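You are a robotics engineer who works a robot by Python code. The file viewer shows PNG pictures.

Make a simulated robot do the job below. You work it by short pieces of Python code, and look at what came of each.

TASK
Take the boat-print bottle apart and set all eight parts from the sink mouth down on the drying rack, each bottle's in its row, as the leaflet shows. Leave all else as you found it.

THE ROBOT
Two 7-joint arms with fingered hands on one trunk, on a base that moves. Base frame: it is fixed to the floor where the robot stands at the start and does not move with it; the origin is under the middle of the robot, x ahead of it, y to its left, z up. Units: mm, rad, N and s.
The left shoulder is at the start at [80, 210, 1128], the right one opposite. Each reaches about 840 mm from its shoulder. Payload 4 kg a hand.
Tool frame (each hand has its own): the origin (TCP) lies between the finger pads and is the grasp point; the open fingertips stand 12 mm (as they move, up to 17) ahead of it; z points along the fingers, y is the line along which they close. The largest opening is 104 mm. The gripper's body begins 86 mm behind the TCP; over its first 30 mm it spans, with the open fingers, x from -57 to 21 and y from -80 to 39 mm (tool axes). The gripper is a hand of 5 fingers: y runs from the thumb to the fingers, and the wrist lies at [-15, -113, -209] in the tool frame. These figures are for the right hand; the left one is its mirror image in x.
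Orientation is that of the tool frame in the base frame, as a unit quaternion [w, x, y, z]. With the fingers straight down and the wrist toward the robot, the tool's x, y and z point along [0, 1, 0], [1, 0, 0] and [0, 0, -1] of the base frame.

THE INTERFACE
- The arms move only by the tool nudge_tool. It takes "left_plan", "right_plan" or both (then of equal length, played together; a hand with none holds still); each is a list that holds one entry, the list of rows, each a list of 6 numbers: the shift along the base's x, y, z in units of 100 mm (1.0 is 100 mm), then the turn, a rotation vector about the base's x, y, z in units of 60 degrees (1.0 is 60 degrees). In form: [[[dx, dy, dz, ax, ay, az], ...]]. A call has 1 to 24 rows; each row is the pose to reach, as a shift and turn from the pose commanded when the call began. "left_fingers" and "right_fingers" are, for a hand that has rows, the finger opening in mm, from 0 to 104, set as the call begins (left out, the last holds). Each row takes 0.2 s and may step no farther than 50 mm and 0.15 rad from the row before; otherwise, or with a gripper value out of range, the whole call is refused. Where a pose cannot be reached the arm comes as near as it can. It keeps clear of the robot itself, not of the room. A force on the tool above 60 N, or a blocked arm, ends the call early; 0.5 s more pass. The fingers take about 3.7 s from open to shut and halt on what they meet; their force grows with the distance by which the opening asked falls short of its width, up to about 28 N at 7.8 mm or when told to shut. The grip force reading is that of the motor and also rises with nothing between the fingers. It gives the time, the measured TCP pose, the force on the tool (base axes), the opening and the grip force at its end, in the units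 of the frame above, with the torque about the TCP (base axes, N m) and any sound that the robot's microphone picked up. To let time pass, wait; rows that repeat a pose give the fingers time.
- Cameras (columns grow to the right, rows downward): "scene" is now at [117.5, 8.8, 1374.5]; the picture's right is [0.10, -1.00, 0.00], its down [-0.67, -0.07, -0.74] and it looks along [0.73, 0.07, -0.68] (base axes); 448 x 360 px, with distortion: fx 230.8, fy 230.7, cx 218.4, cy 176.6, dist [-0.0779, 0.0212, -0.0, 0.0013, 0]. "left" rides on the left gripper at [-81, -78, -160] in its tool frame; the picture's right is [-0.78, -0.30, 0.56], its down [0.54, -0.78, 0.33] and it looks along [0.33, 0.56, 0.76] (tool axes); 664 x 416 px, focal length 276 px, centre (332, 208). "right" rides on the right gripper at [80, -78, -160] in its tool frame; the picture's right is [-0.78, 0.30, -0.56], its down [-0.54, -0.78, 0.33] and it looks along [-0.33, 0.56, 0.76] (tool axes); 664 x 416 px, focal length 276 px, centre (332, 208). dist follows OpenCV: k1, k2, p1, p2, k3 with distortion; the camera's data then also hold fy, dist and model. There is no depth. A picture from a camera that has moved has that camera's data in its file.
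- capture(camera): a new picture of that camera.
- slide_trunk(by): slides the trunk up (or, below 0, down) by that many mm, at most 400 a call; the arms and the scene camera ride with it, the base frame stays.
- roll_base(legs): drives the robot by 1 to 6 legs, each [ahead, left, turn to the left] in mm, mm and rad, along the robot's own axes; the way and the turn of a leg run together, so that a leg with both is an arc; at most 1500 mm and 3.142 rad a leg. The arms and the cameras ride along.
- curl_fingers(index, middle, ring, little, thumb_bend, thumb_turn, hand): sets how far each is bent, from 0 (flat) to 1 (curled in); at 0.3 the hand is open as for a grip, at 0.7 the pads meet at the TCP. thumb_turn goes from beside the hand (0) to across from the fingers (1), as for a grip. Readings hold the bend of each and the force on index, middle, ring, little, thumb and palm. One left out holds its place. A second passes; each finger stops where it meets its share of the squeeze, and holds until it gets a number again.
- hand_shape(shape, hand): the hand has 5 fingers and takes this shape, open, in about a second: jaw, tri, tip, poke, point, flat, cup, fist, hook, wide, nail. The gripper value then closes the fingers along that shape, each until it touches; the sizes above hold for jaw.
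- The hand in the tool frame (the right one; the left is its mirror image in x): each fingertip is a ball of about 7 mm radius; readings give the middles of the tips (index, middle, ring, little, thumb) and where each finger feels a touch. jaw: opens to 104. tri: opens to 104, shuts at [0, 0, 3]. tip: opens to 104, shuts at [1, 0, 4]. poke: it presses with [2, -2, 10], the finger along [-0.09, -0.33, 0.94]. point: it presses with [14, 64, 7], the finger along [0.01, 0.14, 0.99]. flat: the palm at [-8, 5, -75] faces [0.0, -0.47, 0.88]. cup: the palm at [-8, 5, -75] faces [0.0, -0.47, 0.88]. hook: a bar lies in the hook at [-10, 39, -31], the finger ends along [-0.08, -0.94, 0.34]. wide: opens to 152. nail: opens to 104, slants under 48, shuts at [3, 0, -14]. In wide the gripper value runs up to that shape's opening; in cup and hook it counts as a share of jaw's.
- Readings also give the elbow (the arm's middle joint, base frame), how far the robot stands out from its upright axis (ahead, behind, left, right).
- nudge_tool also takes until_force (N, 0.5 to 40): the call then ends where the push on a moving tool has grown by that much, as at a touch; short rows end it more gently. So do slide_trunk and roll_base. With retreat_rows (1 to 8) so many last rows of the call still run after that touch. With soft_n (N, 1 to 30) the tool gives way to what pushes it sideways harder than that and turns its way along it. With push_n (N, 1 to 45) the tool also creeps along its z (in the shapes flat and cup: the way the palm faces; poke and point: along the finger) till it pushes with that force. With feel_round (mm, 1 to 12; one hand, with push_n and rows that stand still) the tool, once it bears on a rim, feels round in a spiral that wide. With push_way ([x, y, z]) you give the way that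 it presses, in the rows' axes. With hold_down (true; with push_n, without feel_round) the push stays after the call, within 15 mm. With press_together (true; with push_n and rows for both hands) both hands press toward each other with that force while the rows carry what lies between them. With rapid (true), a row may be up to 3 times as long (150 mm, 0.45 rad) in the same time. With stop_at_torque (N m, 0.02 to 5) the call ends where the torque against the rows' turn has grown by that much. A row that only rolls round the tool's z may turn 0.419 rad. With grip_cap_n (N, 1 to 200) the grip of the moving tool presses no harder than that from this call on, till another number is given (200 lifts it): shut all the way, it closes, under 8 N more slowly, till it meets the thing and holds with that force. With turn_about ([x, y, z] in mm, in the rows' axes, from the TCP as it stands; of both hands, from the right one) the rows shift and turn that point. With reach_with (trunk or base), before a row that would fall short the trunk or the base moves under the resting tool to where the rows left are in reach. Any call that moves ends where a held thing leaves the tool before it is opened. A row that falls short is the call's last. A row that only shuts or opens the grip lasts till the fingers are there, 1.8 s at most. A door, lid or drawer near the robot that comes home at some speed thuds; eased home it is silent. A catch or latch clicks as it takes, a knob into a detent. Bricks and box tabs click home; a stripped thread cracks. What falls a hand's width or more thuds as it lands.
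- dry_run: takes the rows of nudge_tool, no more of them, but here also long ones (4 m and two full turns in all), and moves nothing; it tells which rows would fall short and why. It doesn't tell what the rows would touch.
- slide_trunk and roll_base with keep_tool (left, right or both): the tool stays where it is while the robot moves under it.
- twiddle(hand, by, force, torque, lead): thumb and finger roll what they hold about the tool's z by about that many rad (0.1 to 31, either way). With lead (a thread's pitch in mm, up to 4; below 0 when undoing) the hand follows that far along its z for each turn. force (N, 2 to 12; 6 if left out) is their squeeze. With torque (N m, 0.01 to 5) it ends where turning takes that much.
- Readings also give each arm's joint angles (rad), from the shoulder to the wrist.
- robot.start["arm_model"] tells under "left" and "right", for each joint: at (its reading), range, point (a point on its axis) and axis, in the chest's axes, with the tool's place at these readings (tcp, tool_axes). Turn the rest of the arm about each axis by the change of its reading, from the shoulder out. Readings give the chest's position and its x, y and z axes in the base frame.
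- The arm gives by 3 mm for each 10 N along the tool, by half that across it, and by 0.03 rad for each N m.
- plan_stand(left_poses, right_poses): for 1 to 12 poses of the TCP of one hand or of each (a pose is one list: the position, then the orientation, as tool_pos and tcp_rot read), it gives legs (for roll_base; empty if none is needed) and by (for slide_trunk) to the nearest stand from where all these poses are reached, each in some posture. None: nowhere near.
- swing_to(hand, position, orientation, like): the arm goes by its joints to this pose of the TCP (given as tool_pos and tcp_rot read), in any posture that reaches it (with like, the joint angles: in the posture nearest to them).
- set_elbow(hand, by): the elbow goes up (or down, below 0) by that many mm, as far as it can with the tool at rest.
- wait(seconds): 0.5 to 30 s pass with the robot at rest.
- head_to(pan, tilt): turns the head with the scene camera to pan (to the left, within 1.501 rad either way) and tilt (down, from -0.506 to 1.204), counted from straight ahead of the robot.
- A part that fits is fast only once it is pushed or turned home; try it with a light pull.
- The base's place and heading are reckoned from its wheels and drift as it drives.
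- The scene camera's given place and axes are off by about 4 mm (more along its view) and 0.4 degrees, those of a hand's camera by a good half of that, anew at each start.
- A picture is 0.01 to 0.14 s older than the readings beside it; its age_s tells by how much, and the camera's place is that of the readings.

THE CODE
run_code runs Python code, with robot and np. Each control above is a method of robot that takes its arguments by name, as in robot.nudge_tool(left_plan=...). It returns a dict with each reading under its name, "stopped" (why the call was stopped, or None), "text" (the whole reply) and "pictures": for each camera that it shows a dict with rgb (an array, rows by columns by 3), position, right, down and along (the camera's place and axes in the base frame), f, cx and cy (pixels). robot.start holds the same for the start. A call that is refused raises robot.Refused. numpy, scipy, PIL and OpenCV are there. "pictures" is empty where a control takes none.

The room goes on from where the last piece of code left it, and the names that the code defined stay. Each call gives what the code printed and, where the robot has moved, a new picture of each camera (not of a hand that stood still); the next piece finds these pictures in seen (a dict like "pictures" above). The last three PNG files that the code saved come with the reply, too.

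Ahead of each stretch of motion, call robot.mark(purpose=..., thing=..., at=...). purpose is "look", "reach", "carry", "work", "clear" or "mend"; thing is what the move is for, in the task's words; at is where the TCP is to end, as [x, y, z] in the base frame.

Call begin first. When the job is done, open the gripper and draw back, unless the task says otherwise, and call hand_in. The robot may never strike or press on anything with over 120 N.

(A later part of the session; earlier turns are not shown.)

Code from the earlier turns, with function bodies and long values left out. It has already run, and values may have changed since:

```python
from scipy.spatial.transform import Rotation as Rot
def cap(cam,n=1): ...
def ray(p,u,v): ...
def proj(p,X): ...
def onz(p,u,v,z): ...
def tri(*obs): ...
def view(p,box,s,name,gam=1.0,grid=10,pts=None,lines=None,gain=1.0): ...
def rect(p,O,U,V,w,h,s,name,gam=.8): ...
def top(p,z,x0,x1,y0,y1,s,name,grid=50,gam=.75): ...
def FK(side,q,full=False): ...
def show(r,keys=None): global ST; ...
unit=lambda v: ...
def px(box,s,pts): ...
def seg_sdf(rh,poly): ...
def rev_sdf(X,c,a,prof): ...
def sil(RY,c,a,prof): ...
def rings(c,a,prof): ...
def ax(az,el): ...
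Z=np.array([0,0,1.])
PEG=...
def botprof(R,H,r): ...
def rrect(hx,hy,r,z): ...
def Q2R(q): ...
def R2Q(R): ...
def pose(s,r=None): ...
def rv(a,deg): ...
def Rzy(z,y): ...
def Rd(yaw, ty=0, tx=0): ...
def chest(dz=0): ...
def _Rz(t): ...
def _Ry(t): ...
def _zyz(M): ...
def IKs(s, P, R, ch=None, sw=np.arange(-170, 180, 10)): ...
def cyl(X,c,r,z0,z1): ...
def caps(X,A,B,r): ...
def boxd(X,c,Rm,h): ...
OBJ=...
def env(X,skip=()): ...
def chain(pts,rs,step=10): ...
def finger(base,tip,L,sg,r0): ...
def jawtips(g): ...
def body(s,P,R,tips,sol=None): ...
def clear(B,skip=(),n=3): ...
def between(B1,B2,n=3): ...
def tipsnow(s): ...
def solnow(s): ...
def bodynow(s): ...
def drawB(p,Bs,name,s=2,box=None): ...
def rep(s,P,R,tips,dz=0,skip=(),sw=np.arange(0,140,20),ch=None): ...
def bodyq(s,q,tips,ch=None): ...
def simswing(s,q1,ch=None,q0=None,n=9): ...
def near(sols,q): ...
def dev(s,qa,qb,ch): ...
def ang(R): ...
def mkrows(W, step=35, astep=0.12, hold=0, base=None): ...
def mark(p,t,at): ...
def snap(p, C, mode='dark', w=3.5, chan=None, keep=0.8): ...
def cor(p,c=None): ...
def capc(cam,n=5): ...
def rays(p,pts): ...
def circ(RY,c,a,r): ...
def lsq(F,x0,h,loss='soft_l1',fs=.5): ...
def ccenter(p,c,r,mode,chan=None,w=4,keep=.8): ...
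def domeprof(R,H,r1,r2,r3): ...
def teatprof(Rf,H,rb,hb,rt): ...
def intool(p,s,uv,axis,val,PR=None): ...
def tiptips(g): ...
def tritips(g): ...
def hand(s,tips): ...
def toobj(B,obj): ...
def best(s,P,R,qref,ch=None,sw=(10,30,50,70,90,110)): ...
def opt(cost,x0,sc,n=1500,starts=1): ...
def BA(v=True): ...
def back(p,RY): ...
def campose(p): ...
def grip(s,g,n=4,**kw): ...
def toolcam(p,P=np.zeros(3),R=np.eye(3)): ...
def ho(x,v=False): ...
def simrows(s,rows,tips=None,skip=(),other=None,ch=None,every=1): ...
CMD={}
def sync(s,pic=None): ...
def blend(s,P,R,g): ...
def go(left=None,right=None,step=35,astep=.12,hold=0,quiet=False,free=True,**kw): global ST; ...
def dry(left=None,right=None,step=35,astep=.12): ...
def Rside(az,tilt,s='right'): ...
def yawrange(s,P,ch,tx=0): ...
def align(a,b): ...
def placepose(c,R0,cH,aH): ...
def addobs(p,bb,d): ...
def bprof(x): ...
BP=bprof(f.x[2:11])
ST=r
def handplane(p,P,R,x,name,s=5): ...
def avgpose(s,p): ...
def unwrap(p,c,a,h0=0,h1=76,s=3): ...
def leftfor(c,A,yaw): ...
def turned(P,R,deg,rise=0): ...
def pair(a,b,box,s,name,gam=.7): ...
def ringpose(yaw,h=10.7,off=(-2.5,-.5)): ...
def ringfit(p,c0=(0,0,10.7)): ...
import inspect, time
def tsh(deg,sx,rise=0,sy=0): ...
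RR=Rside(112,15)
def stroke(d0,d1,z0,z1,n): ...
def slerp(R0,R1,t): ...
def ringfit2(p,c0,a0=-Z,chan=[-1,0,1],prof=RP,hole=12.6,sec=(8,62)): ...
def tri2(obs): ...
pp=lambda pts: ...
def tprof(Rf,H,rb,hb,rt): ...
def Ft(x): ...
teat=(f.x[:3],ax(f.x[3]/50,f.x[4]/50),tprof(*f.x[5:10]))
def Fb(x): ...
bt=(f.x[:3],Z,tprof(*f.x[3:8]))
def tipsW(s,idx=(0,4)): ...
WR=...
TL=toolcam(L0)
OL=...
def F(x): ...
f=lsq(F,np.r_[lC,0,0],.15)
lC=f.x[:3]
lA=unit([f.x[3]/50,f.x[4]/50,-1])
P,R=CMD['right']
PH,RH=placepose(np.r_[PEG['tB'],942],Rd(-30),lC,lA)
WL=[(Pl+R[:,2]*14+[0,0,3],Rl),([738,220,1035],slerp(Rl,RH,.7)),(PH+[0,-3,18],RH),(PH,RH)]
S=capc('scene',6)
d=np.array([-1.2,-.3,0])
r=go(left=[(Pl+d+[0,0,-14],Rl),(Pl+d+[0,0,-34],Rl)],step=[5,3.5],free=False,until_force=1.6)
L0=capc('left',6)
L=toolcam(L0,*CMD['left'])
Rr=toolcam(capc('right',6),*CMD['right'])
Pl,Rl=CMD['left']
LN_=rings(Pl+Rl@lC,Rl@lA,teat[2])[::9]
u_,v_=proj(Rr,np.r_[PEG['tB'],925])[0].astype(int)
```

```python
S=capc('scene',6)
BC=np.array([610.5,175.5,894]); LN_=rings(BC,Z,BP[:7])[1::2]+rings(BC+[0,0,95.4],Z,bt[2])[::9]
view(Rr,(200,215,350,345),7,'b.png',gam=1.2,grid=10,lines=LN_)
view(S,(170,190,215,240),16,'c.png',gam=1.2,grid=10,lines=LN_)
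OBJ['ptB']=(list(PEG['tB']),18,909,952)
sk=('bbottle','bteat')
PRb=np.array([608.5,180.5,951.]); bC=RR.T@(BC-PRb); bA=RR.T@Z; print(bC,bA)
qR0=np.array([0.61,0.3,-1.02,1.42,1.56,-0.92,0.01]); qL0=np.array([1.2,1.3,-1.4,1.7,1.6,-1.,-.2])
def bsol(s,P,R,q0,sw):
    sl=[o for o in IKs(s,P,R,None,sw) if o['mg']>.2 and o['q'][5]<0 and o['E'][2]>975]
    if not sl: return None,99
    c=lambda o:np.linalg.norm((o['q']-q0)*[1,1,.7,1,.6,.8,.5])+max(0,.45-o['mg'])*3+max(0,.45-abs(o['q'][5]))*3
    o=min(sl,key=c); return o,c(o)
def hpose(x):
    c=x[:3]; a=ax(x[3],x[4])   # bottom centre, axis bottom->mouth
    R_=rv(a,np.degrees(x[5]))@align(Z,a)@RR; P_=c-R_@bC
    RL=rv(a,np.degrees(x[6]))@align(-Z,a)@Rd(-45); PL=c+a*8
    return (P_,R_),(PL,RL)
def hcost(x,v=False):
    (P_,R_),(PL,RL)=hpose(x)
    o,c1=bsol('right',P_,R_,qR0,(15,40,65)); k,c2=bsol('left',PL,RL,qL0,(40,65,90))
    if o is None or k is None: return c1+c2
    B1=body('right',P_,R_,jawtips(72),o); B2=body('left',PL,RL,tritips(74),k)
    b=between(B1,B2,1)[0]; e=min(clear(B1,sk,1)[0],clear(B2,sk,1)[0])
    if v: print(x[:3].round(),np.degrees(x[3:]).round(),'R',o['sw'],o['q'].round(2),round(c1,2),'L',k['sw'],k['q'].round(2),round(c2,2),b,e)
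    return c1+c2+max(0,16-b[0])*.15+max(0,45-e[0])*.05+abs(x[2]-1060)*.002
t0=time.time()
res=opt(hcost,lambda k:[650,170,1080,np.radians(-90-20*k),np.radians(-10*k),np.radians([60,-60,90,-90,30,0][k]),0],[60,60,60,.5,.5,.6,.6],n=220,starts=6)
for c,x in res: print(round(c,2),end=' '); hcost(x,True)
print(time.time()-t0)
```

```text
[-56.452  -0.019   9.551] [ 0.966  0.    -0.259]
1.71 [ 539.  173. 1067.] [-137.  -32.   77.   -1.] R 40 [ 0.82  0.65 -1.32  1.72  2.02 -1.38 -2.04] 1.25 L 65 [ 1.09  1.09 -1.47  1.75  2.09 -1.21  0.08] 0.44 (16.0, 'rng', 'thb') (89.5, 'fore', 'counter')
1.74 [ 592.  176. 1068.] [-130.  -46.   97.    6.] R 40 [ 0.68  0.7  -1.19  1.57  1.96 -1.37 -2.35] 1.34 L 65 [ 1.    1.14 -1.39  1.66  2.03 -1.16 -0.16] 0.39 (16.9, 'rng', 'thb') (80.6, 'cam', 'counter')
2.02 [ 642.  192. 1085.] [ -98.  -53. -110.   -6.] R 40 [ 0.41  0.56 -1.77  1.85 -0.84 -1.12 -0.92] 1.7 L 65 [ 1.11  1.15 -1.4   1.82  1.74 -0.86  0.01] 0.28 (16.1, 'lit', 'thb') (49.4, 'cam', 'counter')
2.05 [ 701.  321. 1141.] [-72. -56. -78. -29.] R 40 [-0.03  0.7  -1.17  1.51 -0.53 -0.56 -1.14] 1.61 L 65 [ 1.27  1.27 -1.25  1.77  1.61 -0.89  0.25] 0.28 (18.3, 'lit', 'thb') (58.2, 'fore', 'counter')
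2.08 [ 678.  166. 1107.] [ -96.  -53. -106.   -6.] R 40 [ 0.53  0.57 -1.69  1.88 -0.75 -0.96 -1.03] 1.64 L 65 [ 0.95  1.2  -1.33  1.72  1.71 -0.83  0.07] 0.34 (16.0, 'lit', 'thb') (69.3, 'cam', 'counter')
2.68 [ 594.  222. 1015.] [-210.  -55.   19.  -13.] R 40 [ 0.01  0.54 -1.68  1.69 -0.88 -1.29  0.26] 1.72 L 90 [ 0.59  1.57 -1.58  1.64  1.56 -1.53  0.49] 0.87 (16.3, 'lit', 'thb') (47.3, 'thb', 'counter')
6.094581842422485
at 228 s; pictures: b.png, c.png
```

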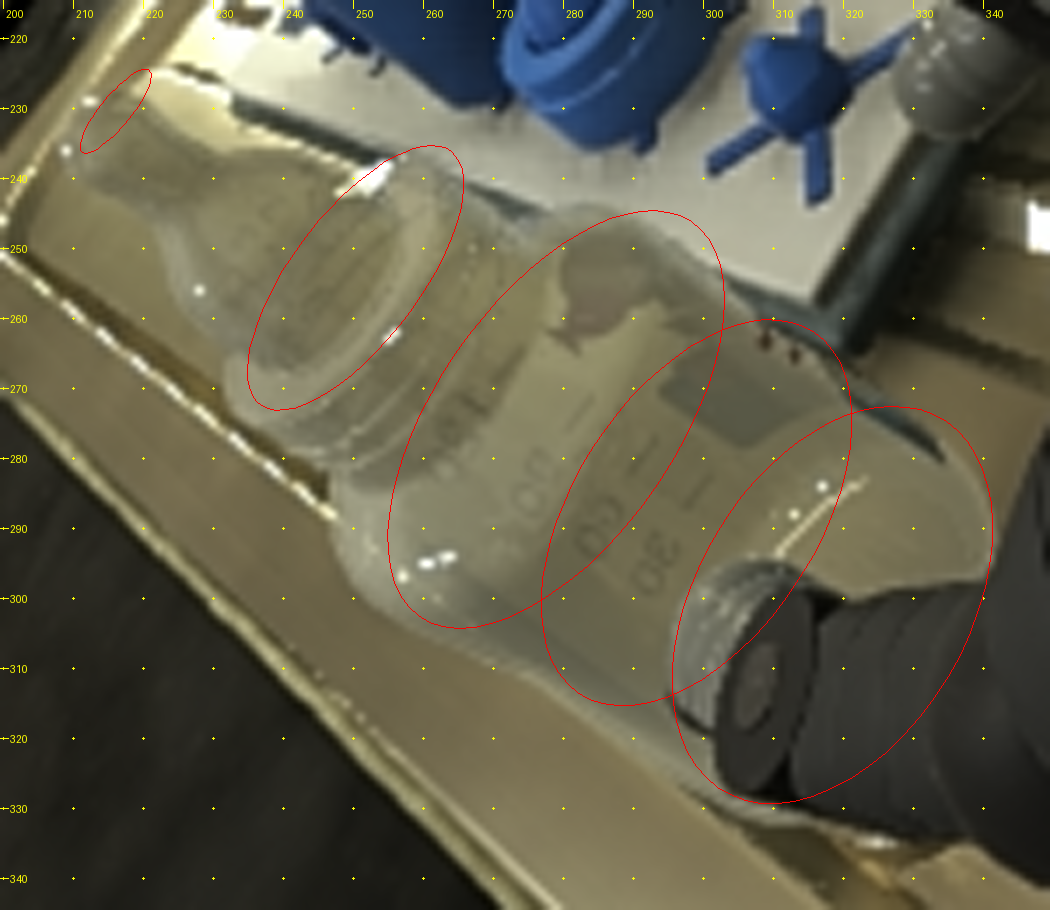

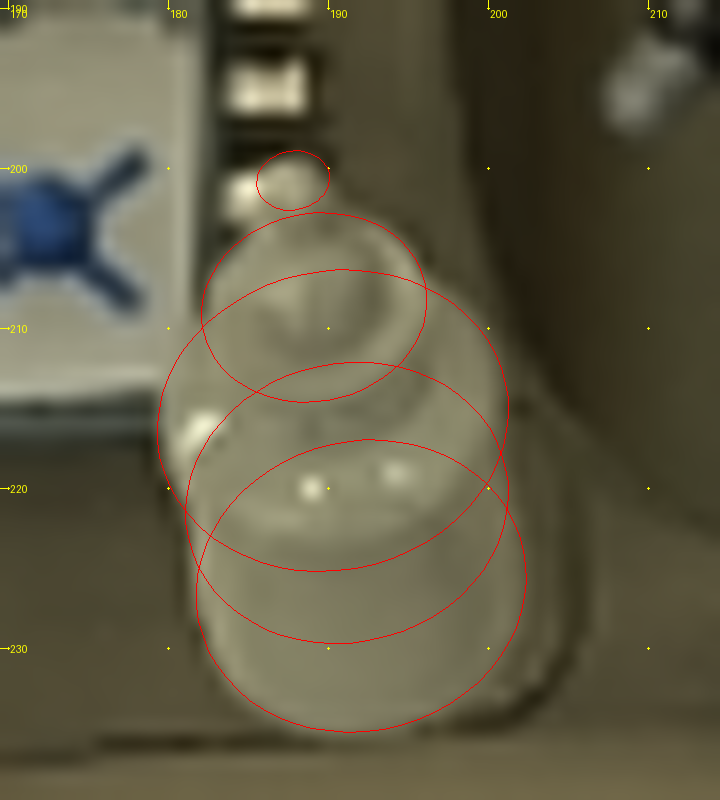

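```python
HX=res[0][1]*.5+res[1][1]*.5
mark('clear','plain bottle teat',CMD['left'][0]+[0,0,30])
r=grip('left',28,n=1)
BC=np.array([609.3,175,894]); PRb=np.array([607.5,179.5,951.])
bt=(np.array([609.5,175,989.4]),Z,bt[2]); GB=bt[0]+Z*29; RLb=Rd(-35); PLb=GB-RLb@[0,-1.2,3.8]
mark('reach','boat bottle teat',PLb)
r=robot.hand_shape(shape='jaw',hand='right'); print(r['right_fingertips'])
Pl,Rl=CMD['left']; P,R=CMD['right']
WL=[(Pl+[0,0,28],Rl),([700,222,1040],slerp(Rl,RLb,.7)),(PLb+[12,6,42],RLb),(PLb+[0,0,20],RLb),(PLb,RLb)]
WR=[(P+(PRb-P)*t,RR) for t in (0.03,.2,.55,.75,1)]
rows=dry(left=WL,right=WR,step=[14,32,30,14,10]); simrows('left',rows['left'],every=2,other=body('right',PRb,RR,jawtips(80)))
```

```text
stopped: None t 229.8
left pos [752.9, 244.5, 944.8] rot [0.042, 0.864, 0.5, 0.024] F [-0.9, 0.1, -0.3] T [0.01, 0.03, -0.01] gap 29.8 grip 0.0 ff [0.0, 0.1, 0.0, 0.0, 0.0, 0.0] q [0.815, 1.337, -1.703, 1.52, 1.117, -0.71, 0.33] elb [436.8, 536.3, 1182.0]
{'left_mean force': [0.08, 0.02, 0.34], 'right_mean force': [0.13, 0.07, -0.02], "left joints allow a turn about the tool's z of": [2.094, -3.142]}
[[0.5, 21.7, 4.1], [9.2, -2.7, -49.3], [25.0, -6.2, -58.9], [37.4, -5.7, -63.3], [0.6, -22.4, 2.7]]
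[[5.4, 58.1, 2.6], [-11.1, 52.2, 3.7], [-28.6, 50.9, 1.3], [-43.4, 48.6, -14.6], [-0.1, -58.4, 2.1]]
13 rows: ['every row is in reach']
0 [753. 244. 959.] sw 85 [ 0.82  1.35 -1.67  1.53  1.14 -0.75  0.31] dq 0.04 mg 0.82 [(-4.0, 'thb', 'ptB'), (24.1, 'thb', 'prB')] [(79.0, 'thb', 'idx')]
2 [735. 237. 995.] sw 85 [ 0.83  1.41 -1.61  1.62  1.2  -0.85  0.33] dq 0.07 mg 0.75 [(33.5, 'idx', 'ptB'), (59.9, 'thb', 'prB')] [(72.5, 'thb', 'idx')]
4 [ 700.  222. 1040.] sw 85 [ 0.84  1.5  -1.52  1.73  1.28 -1.    0.37] dq 0.07 mg 0.66 [(62.3, 'thb', 'bteat'), (77.7, 'thb', 'bbottle')] [(74.9, 'thb', 'idx')]
6 [ 661.  201. 1052.] sw 85 [ 0.83  1.52 -1.49  1.87  1.25 -1.07  0.5 ] dq 0.07 mg 0.64 [(26.4, 'thb', 'bteat'), (67.8, 'thb', 'bbottle')] [(65.0, 'idx', 'idx')]
8 [ 622.  180. 1064.] sw 85 [ 0.81  1.54 -1.45  1.99  1.23 -1.15  0.63] dq 0.06 mg 0.58 [(23.0, 'thb', 'bteat'), (77.8, 'idx', 'bbottle')] [(70.7, 'idx', 'idx')]
10 [ 610.  174. 1042.] sw 85 [ 0.8   1.5  -1.52  2.03  1.14 -1.13  0.69] dq 0.05 mg 0.53 [(1.3, 'idx', 'bteat'), (55.8, 'idx', 'bbottle')] [(52.6, 'idx', 'idx')]
12 [ 610.  174. 1022.] sw 85 [ 0.81  1.46 -1.58  2.03  1.07 -1.1   0.7 ] dq 0.03 mg 0.53 [(-4.8, 'thb', 'bteat'), (35.8, 'idx', 'bbottle')] [(37.5, 'idx', 'idx')]
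at 231 s; pictures: scene, right, left
```

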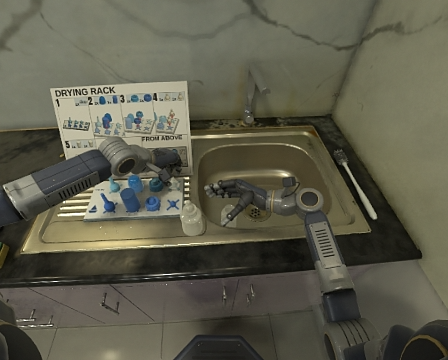

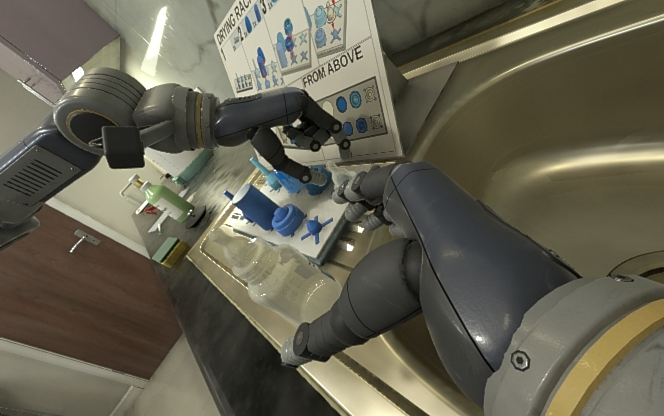

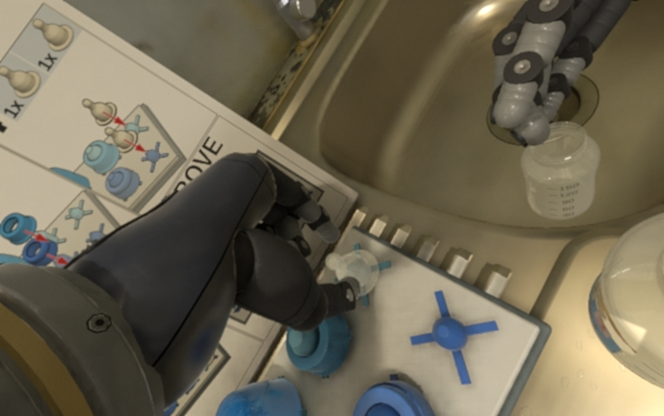

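```python
r=go(left=WL,right=WR,step=[14,32,30,14,10],right_fingers=76); print(r['left_fingertips'],r['right_fingertips'])
L=toolcam(capc('left',6),*CMD['left']); Rr=toolcam(capc('right',6),*CMD['right'])
LN_=rings(BC,Z,BP[:7])[1::4]+rings(*bt)[::9]
view(L,(290,200,450,330),7,'a.png',gam=1.0,grid=10,lines=LN_,pts=np.r_[tipsW('left'),tipsW('right',(0,1,2,3,4))])
view(Rr,(210,130,420,340),5,'b.png',gam=1,grid=10,lines=LN_,pts=tipsW('left'))
```

```text
stopped: None t 233.9
left pos [610.4, 173.0, 1023.8] rot [0.001, 0.886, 0.463, -0.002] F [0.5, -0.5, 0.7] T [-0.01, -0.01, 0.01] gap 29.5 grip 0.0 ff [0.0, 0.1, 0.0, 0.1, 0.0, 0.0] q [0.805, 1.548, -1.618, 2.037, 1.105, -1.03, 0.75] elb [441.5, 538.2, 1242.8]
right pos [608.1, 180.5, 952.2] rot [-0.505, 0.443, 0.659, 0.339] F [-0.2, 0.0, 0.0] T [-0.01, -0.03, -0.02] gap 79.8 grip 0.2 ff [0.0, 0.0, 0.1, 0.0, 0.0, 0.0] q [0.356, 0.218, -0.637, 1.461, 1.419, -1.045, 0.04] elb [293.0, -139.3, 952.4]
{"left joints allow a turn about the tool's z of": [3.491, -2.443], "right joints allow a turn about the tool's z of": [2.793, -1.745]}
[[0.5, 21.7, 4.1], [9.6, -3.5, -46.5], [25.2, -7.0, -56.2], [35.8, -7.7, -61.8], [0.6, -22.4, 2.7]] [[5.8, 45.1, 4.8], [-11.4, 44.5, 3.9], [-27.8, 46.3, -0.1], [-43.0, 47.3, -13.7], [-0.5, -45.5, 3.4]]
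at 234 s; pictures: scene, right, left, a.png, b.png
```

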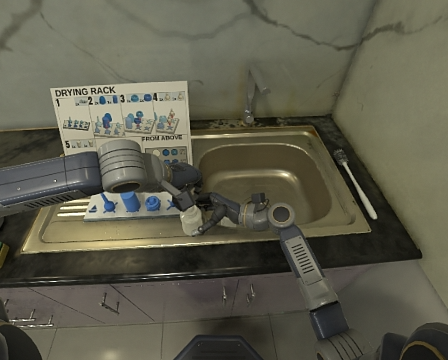

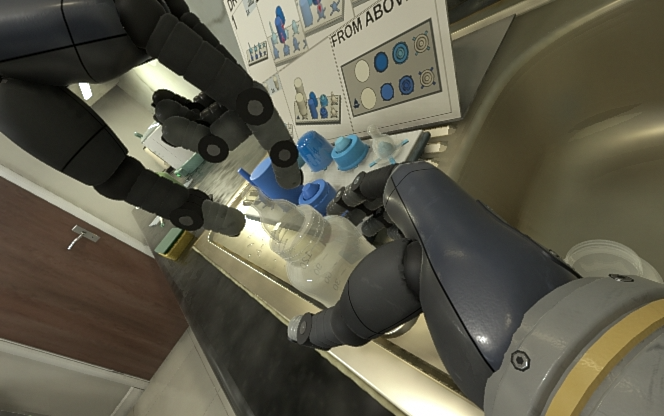

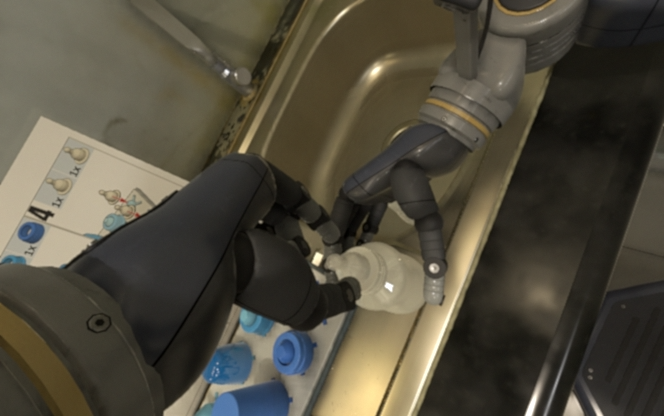

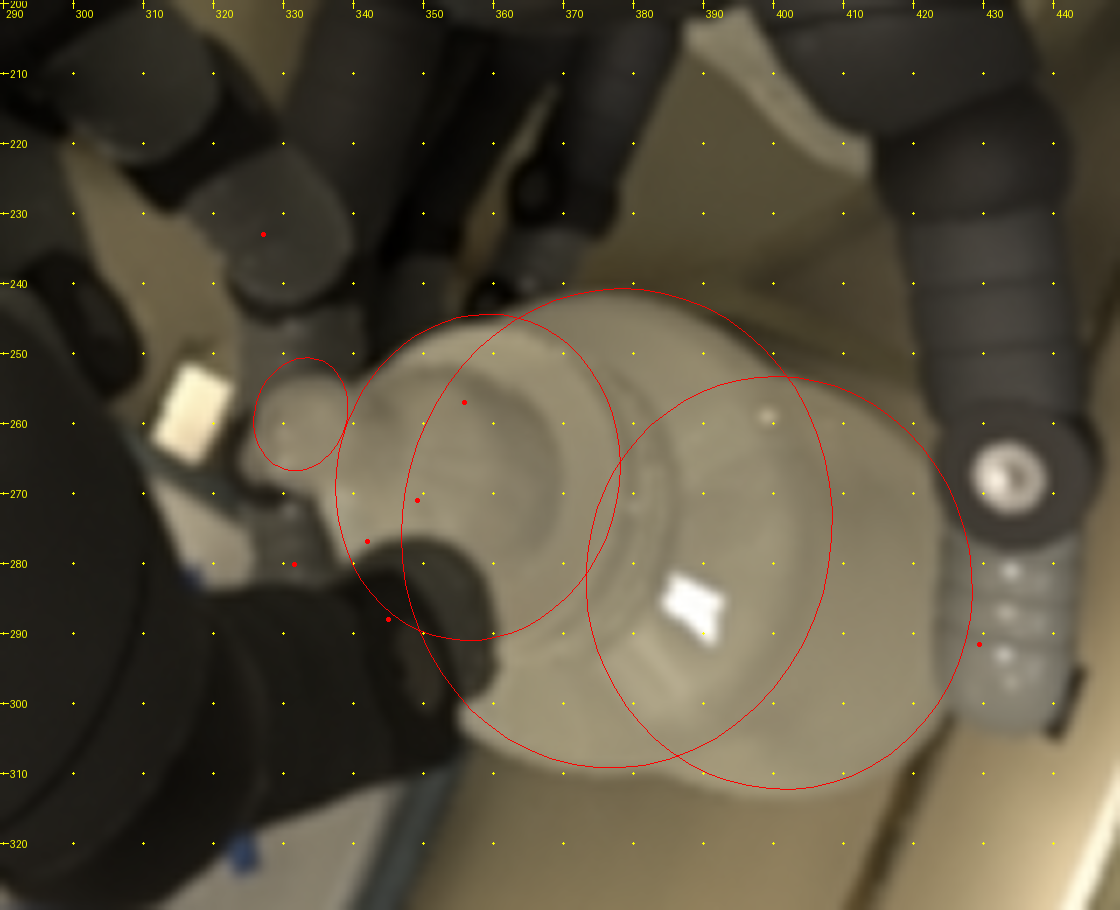

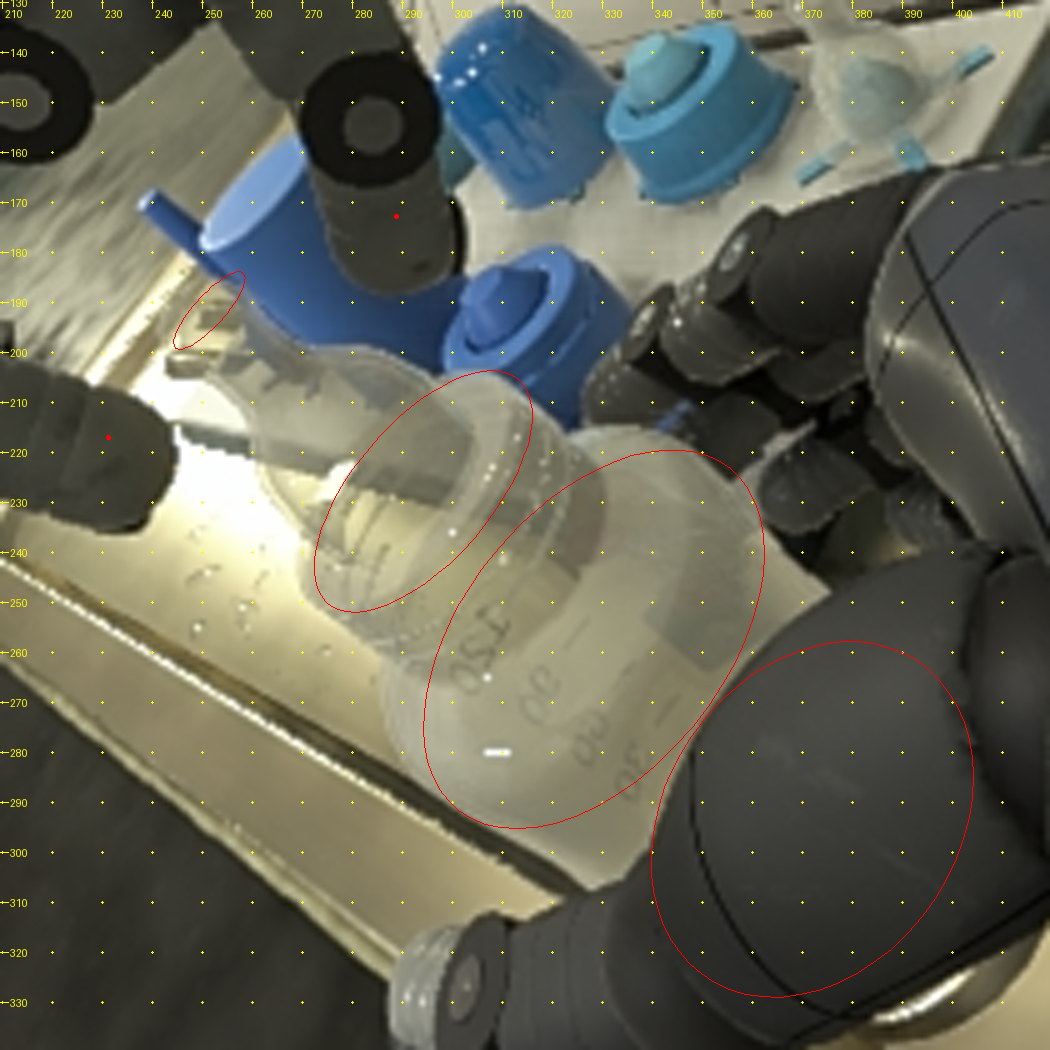

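```python
r=grip('right',0,n=2,grip_cap_n=16)
L=toolcam(capc('left',6),*CMD['left']); Rr=toolcam(capc('right',6),*CMD['right'])
view(L,(290,200,410,320),8,'a.png',gam=1.0,grid=10,lines=rings(*bt)[::9],pts=tipsW('left'))
view(Rr,(210,150,340,280),8,'b.png',gam=1,grid=10,lines=rings(*bt)[::9],pts=tipsW('left'))
```

```text
stopped: None t 236.5
right pos [608.5, 180.4, 952.3] rot [-0.504, 0.443, 0.659, 0.34] F [1.0, 0.7, -0.2] T [0.02, -0.07, 0.04] gap 45.5 grip 16.3 ff [9.7, 5.1, 1.7, 1.2, 15.4, 0.1] q [0.356, 0.218, -0.637, 1.461, 1.421, -1.045, 0.038] elb [293.0, -139.3, 952.4]
{'left_mean force': [-0.06, 0.01, -0.01], 'right_mean force': [0.54, 0.23, 0.23], 'right_touch': [[5.6, 22.6, 2.7], [-12.2, 24.2, 3.0], [-28.0, 26.4, 0.6], [-42.0, 22.3, -11.2], [1.1, -31.4, -2.4]], "right joints allow a turn about the tool's z of": [2.793, -1.745]}
[[4.7, 26.7, 3.7], [-10.3, 29.1, 4.0], [-28.1, 32.0, -0.3], [-43.4, 26.4, -11.5], [0.4, -34.1, 2.5]]
at 237 s; pictures: scene, right, a.png, b.png
```

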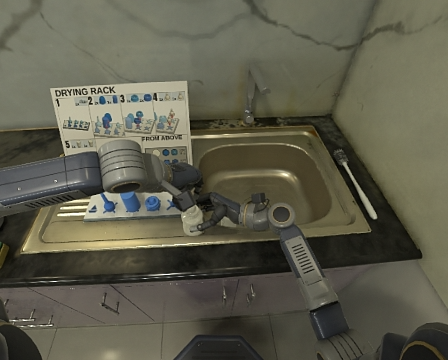

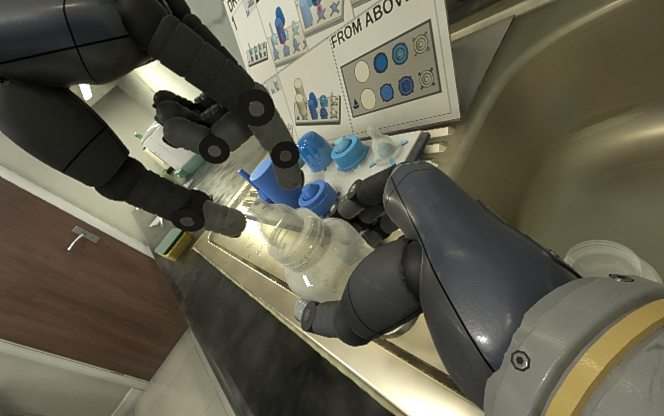

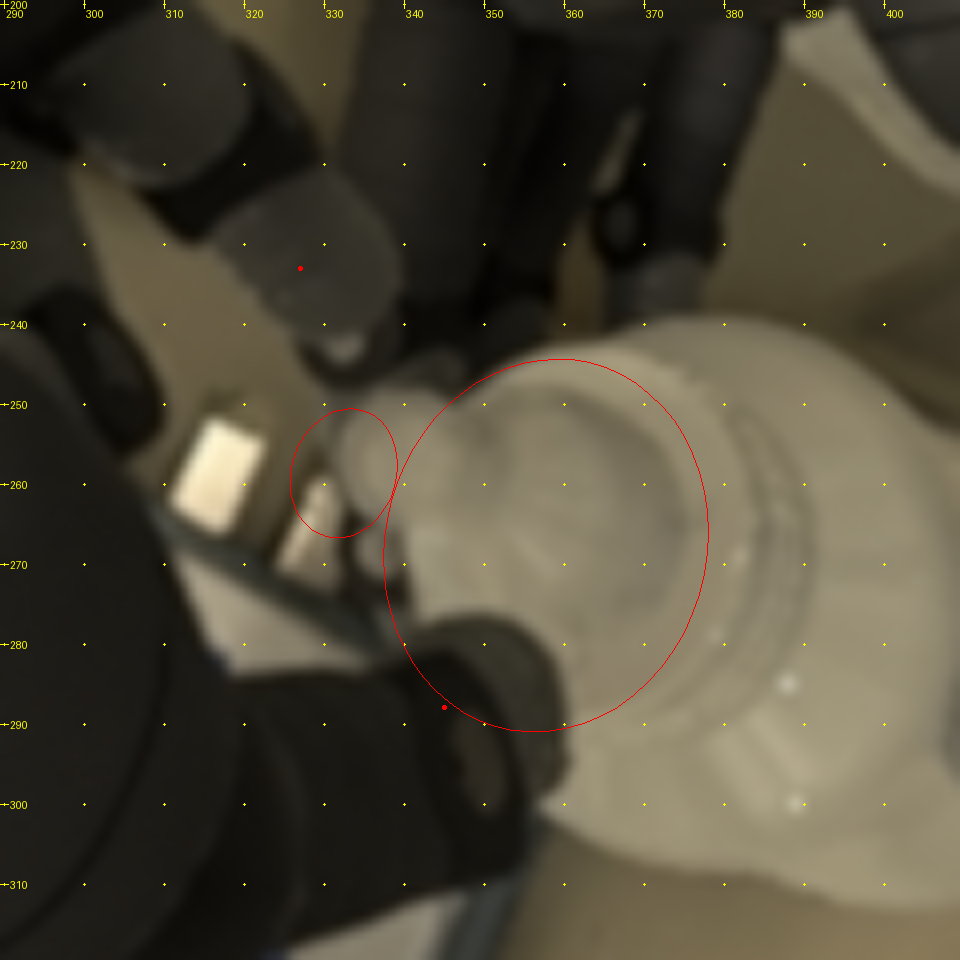

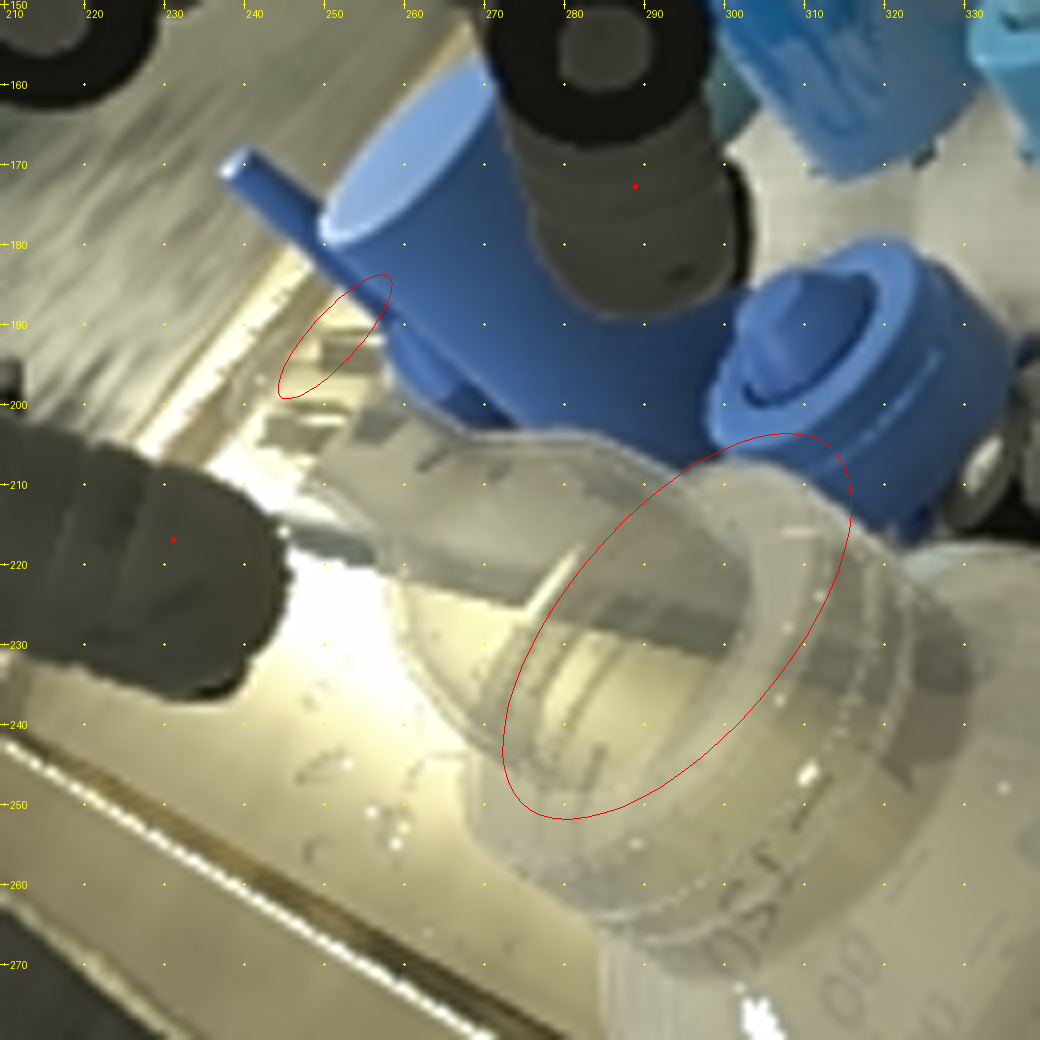

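```python
def onzz(p,uv,z):
    O,D=rays(p,np.array([uv],float)); return O[0]+D[0]*(z-O[0][2])/D[0][2]
zt=bt[0][2]+34.7; d=onzz(L,[339.5,257],zt)-onzz(L,[332.5,259.5],zt); print(d)
Pl,Rl=CMD['left']
mark('work','boat bottle teat',Pl+d+[0,0,18])
r=go(left=[(Pl+d,Rl)],hold=6,free=False,left_fingers=0,grip_cap_n=7); print(r['left_fingertips'])
L=toolcam(capc('left',6),*CMD['left']); view(L,(290,200,410,320),8,'a.png',gam=1.0,grid=10,pts=tipsW('left'))
```

```text
[-4.182 -4.012  0.   ]
stopped: None t 238.4
left pos [608.1, 169.2, 1023.0] rot [0.001, 0.886, 0.463, -0.002] F [-0.5, -0.2, 0.9] T [0.01, -0.01, 0.02] gap 6.3 grip 7.3 ff [5.6, 0.0, 0.0, 0.1, 6.3, 0.0] q [0.794, 1.546, -1.618, 2.047, 1.093, -1.04, 0.773] elb [447.6, 534.9, 1243.2]
{'left_mean force': [-0.4, 0.03, 0.15], 'left_touch': [[-1.1, 5.6, 4.2], None, None, None, [0.6, -5.8, 3.2]], 'right_mean force': [1.4, 0.33, -0.13], 'right_touch': [[4.5, 22.7, 2.5], [-12.1, 24.2, 3.4], [-28.1, 26.2, 0.7], [-42.3, 22.9, -9.9], [-0.2, -30.5, -2.1]], "left joints allow a turn about the tool's z of": [3.491, -2.269]}
[[-2.3, 8.6, 4.2], [7.8, -4.6, -52.6], [24.9, -7.1, -61.3], [35.9, -8.5, -66.7], [-0.7, -11.2, 3.7]]
at 238 s; pictures: scene, left, a.png
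```

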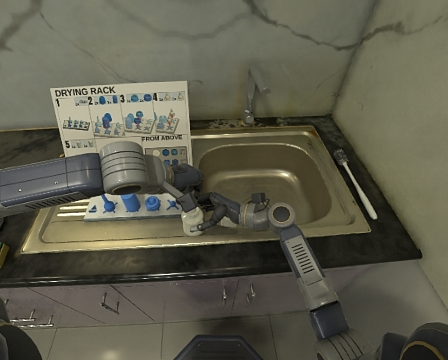

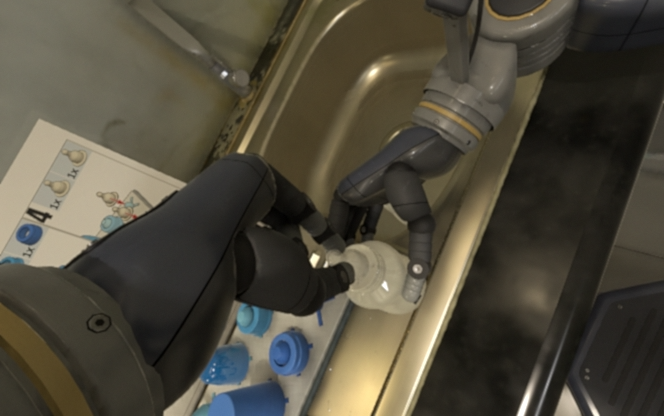

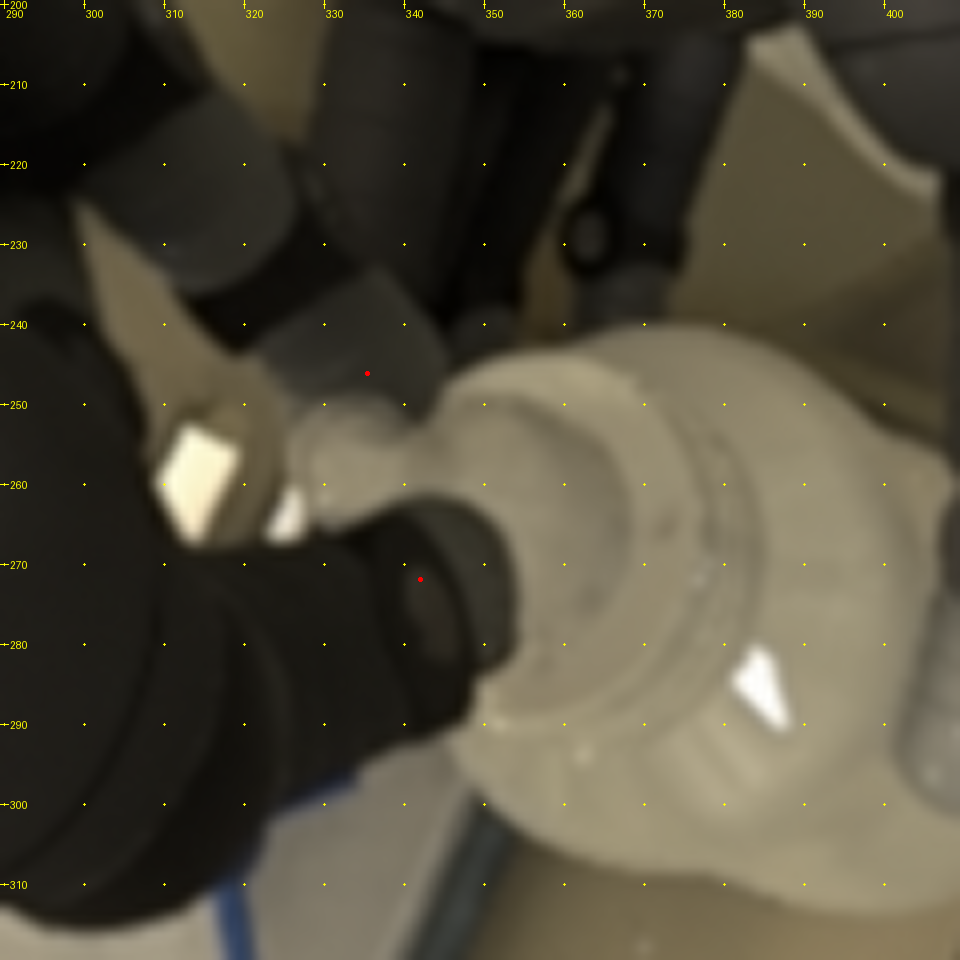

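```python
Pl,Rl=CMD['left']
r=go(left=[(Pl+[0,0,12],Rl)],step=3,free=False,until_force=7); show(r,['right']); print(r['left_fingertips'])
L0=capc('left',6); L=toolcam(L0,*CMD['left']); Rr=toolcam(capc('right',6),*CMD['right'])
view(L,(300,215,400,305),10,'a.png',gam=1.3,gain=1.4,grid=10)
view(Rr,(210,150,340,280),8,'b.png',gam=1.2,grid=10)
```

```text
stopped: None t 239.6
left pos [608.1, 169.9, 1036.8] rot [0.001, 0.886, 0.463, -0.002] F [0.3, -0.2, 0.0] T [-0.03, -0.02, 0.0] gap 5.9 grip 7.0 ff [5.8, 0.0, 0.0, 0.0, 6.0, 0.0] q [0.794, 1.58, -1.592, 2.047, 1.136, -1.047, 0.768] elb [446.4, 537.3, 1253.2]
{'left_touch': [[-0.3, 5.0, 3.8], None, None, None, [0.3, -6.0, 3.6]], 'right_touch': [[4.8, 23.1, 3.4], [-12.5, 24.3, 3.0], [-28.2, 26.2, 0.4], [-42.8, 22.0, -11.6], [-0.1, -31.1, -2.7]], "left joints allow a turn about the tool's z of": [3.491, -2.443], 'heard': 'pop'}
stopped: None t 239.6
right pos [608.4, 180.2, 952.4] rot [-0.504, 0.443, 0.659, 0.34] F [0.9, -0.4, 0.3] T [0.03, -0.03, 0.04] gap 45.1 grip 15.5 ff [9.5, 5.0, 1.7, 1.9, 16.0, 0.0] q [0.356, 0.218, -0.637, 1.459, 1.421, -1.045, 0.037] elb [291.4, -138.3, 954.2]
{'left_touch': [[-0.3, 5.0, 3.8], None, None, None, [0.3, -6.0, 3.6]], 'right_touch': [[4.8, 23.1, 3.4], [-12.5, 24.3, 3.0], [-28.2, 26.2, 0.4], [-42.8, 22.0, -11.6], [-0.1, -31.1, -2.7]], "left joints allow a turn about the tool's z of": [3.491, -2.443], 'heard': 'pop'}
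[[-0.9, 9.1, 3.6], [7.7, -2.4, -59.5], [24.9, -4.0, -66.3], [36.3, -6.0, -71.7], [-0.7, -11.2, 3.7]]
at 240 s; pictures: scene, left, a.png, b.png
```

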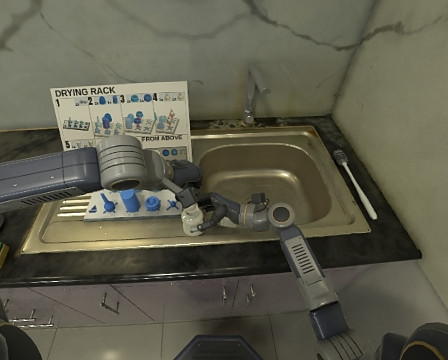

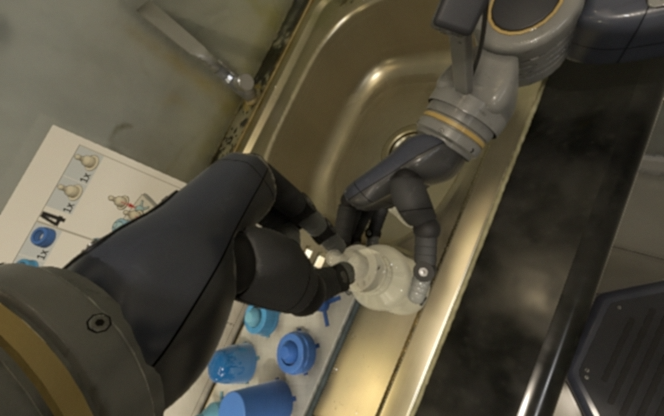

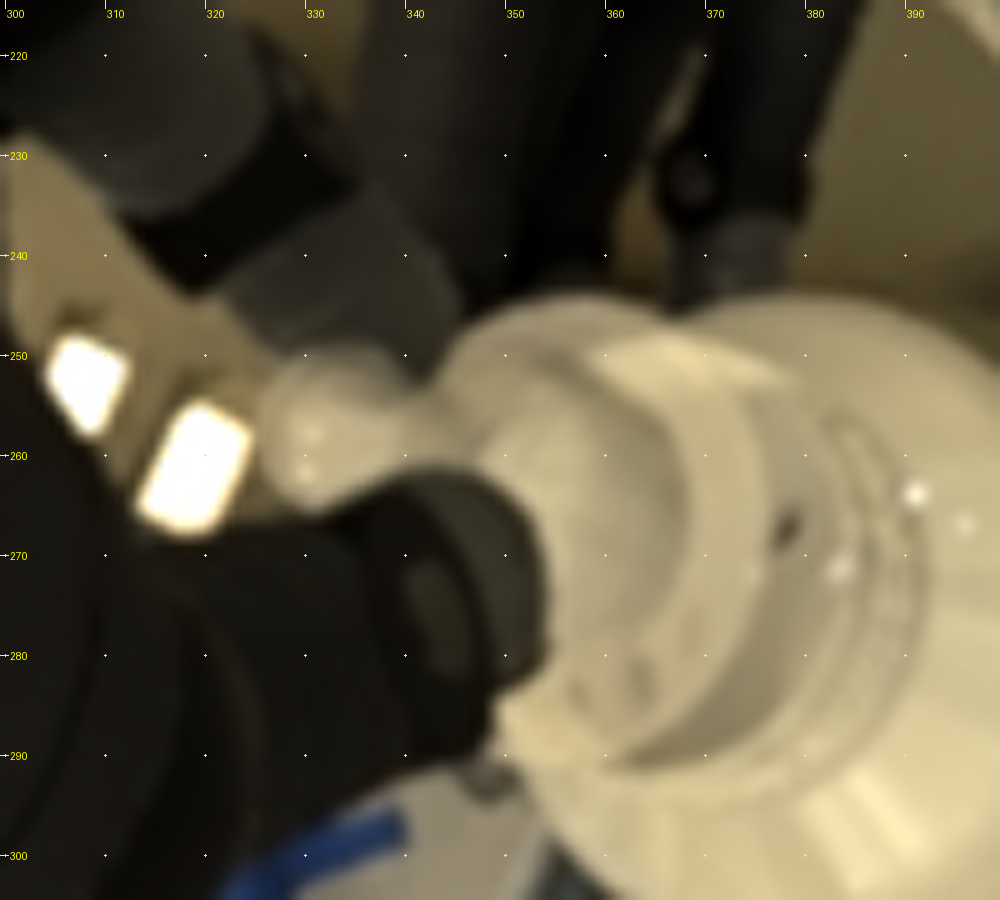

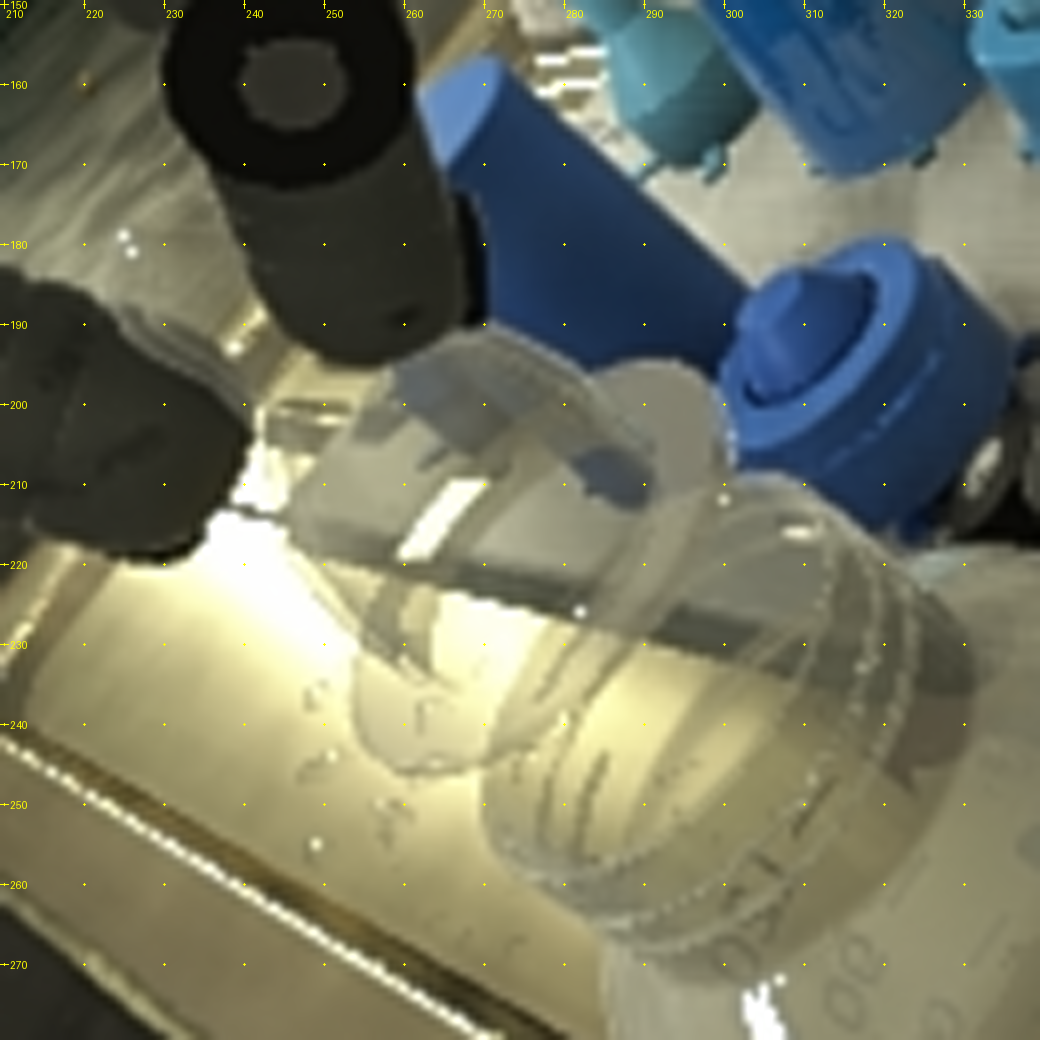

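```python
TL=toolcam(L0)
OL=rays(TL,px((300,215),10,[(440,370),(480,322),(570,292),(660,315),(745,400),(768,500),(755,610),(700,705),(640,750),(262,430),(290,365),(345,343),(290,500)]))
def F(x):
    a=unit([x[3]/50,x[4]/50,-1]); c=x[:3]; n=c+a*29
    return np.r_[sil(OL,c,a,bt[2]),(n[1]+.8)*.7,(n[2]-3.8)*.5]
f=lsq(F,np.r_[0,-1,33,0,0],.15); lC=f.x[:3]; lA=unit([f.x[3]/50,f.x[4]/50,-1]); print(lC,lA,np.abs(f.fun).mean())
blend('left',*pose('left'),.6)
Pl,Rl=CMD['left']; P,R=CMD['right']
PH,RH=placepose(np.r_[PEG['tF'],940],Rd(-30),lC,lA)
print(between(body('left',PH-[0,0,28],RH,tiptips(28)),bodynow('right')))
(PRh,RRh),(PLh,RLh)=hpose(HX); hcost(HX,True); print(PRh,np.degrees(ang(RRh@R.T)),Rot.from_matrix(RRh@R.T).as_rotvec())
OBJ.pop('bteat'); OBJ.pop('bbottle')
def bbody(c,a,H=95,r=30): return {'bottle':np.array([np.r_[c+a*h,r] for h in np.linspace(15,H-20,5)])}
WL=[(Pl+[22,20,8],Rl),([668,230,1020],RH),(PH+[0,0,12],RH),(PH,RH)]
WR=[(P+[0,-3,7],R),([600,120,1000],slerp(R,RRh,.2)),([585,70,1030],slerp(R,RRh,.42)),([580,55,1035],slerp(R,RRh,.5))]
rows=dry(left=WL,right=WR,step=[12,28,25,12],astep=.15); simrows('right',rows['right'],every=2)
for a_,b in zip(rows['left'],rows['right']):
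    BB=bbody(b[0]+b[1]@bC,b[1]@bA); BLf=body('left',*a_,tiptips(8)); BLf['teat']=np.array([np.r_[a_[0]+a_[1]@(lC+lA*10),19]])
    print(between(BLf,{**body('right',*b,jawtips(48)),**BB},1),clear(BB,(),1))
```

```text
[ 1.525 -1.029 32.924] [-0.069 -0.002 -0.998] 0.2726210594645797
[(47.1, 'thb', 'idx'), (47.4, 'thb', 'mid'), (47.5, 'idx', 'mid')]
[ 565.  174. 1067.] [-134.  -39.   87.    3.] R 40 [ 0.73  0.68 -1.24  1.64  1.99 -1.39 -2.19] 1.28 L 65 [ 1.05  1.11 -1.43  1.7   2.06 -1.18 -0.04] 0.4 (16.5, 'rng', 'thb') (85.9, 'fore', 'counter')
[ 534.925  146.136 1027.944] 143.45387879081443 [ 0.127 -2.375  0.782]
13 rows: ['every row is in reach']
0 [608. 179. 954.] sw 10 [ 0.37  0.23 -0.65  1.46  1.43 -1.05  0.04] dq 0.02 mg 0.96 [(6.5, 'lit', 'counter'), (16.5, 'rng', 'rack')] 
2 [608. 177. 958.] sw 10 [ 0.38  0.23 -0.65  1.47  1.42 -1.06  0.06] dq 0.01 mg 0.95 [(11.1, 'lit', 'counter'), (21.3, 'rng', 'rack')] 
4 [604. 148. 979.] sw 10 [ 0.44  0.25 -0.62  1.49  1.51 -1.17 -0.2 ] dq 0.12 mg 0.83 [(32.1, 'fore', 'counter'), (59.5, 'rng', 'rack')] 
6 [ 600.  120. 1000.] sw 10 [ 0.47  0.28 -0.56  1.5   1.6  -1.31 -0.43] dq 0.11 mg 0.70 [(39.1, 'fore', 'counter'), (98.9, 'rng', 'rack')] 
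8 [ 592.   95. 1015.] sw 10 [ 0.49  0.31 -0.51  1.5   1.67 -1.44 -0.67] dq 0.12 mg 0.57 [(44.1, 'fore', 'counter'), (132.8, 'rng', 'rack')] 
10 [ 585.   70. 1030.] sw 10 [ 0.51  0.35 -0.46  1.5   1.74 -1.58 -0.9 ] dq 0.11 mg 0.43 [(50.1, 'fore', 'counter'), (167.3, 'rng', 'rack')] 
12 [ 580.   55. 1035.] sw 10 [ 0.51  0.38 -0.43  1.48  1.78 -1.67 -1.06] dq 0.08 mg 0.33 [(52.6, 'fore', 'counter'), (178.1, 'thb', 'pbottle')] 
[(-4.6, 'teat', 'bottle')] [(-19.3, 'bottle', 'counter')]
[(-1.7, 'teat', 'bottle')] [(-17.0, 'bottle', 'counter')]
[(3.3, 'teat', 'bottle')] [(-14.6, 'bottle', 'counter')]
[(12.0, 'teat', 'bottle')] [(-3.7, 'bottle', 'counter')]
[(25.4, 'teat', 'idx')] [(7.8, 'bottle', 'counter')]
[(48.6, 'teat', 'idx')] [(19.9, 'bottle', 'counter')]
[(74.2, 'teat', 'mid')] [(32.6, 'bottle', 'counter')]
[(85.9, 'teat', 'bottle')] [(43.7, 'bottle', 'counter')]
[(98.9, 'teat', 'bottle')] [(55.7, 'bottle', 'counter')]
[(114.5, 'teat', 'bottle')] [(68.1, 'bottle', 'counter')]
[(128.5, 'idx', 'bottle')] [(80.5, 'bottle', 'counter')]
[(132.8, 'idx', 'bottle')] [(86.6, 'bottle', 'counter')]
[(136.6, 'cam', 'idx')] [(92.7, 'bottle', 'counter')]
at 240 s; pictures: scene
```

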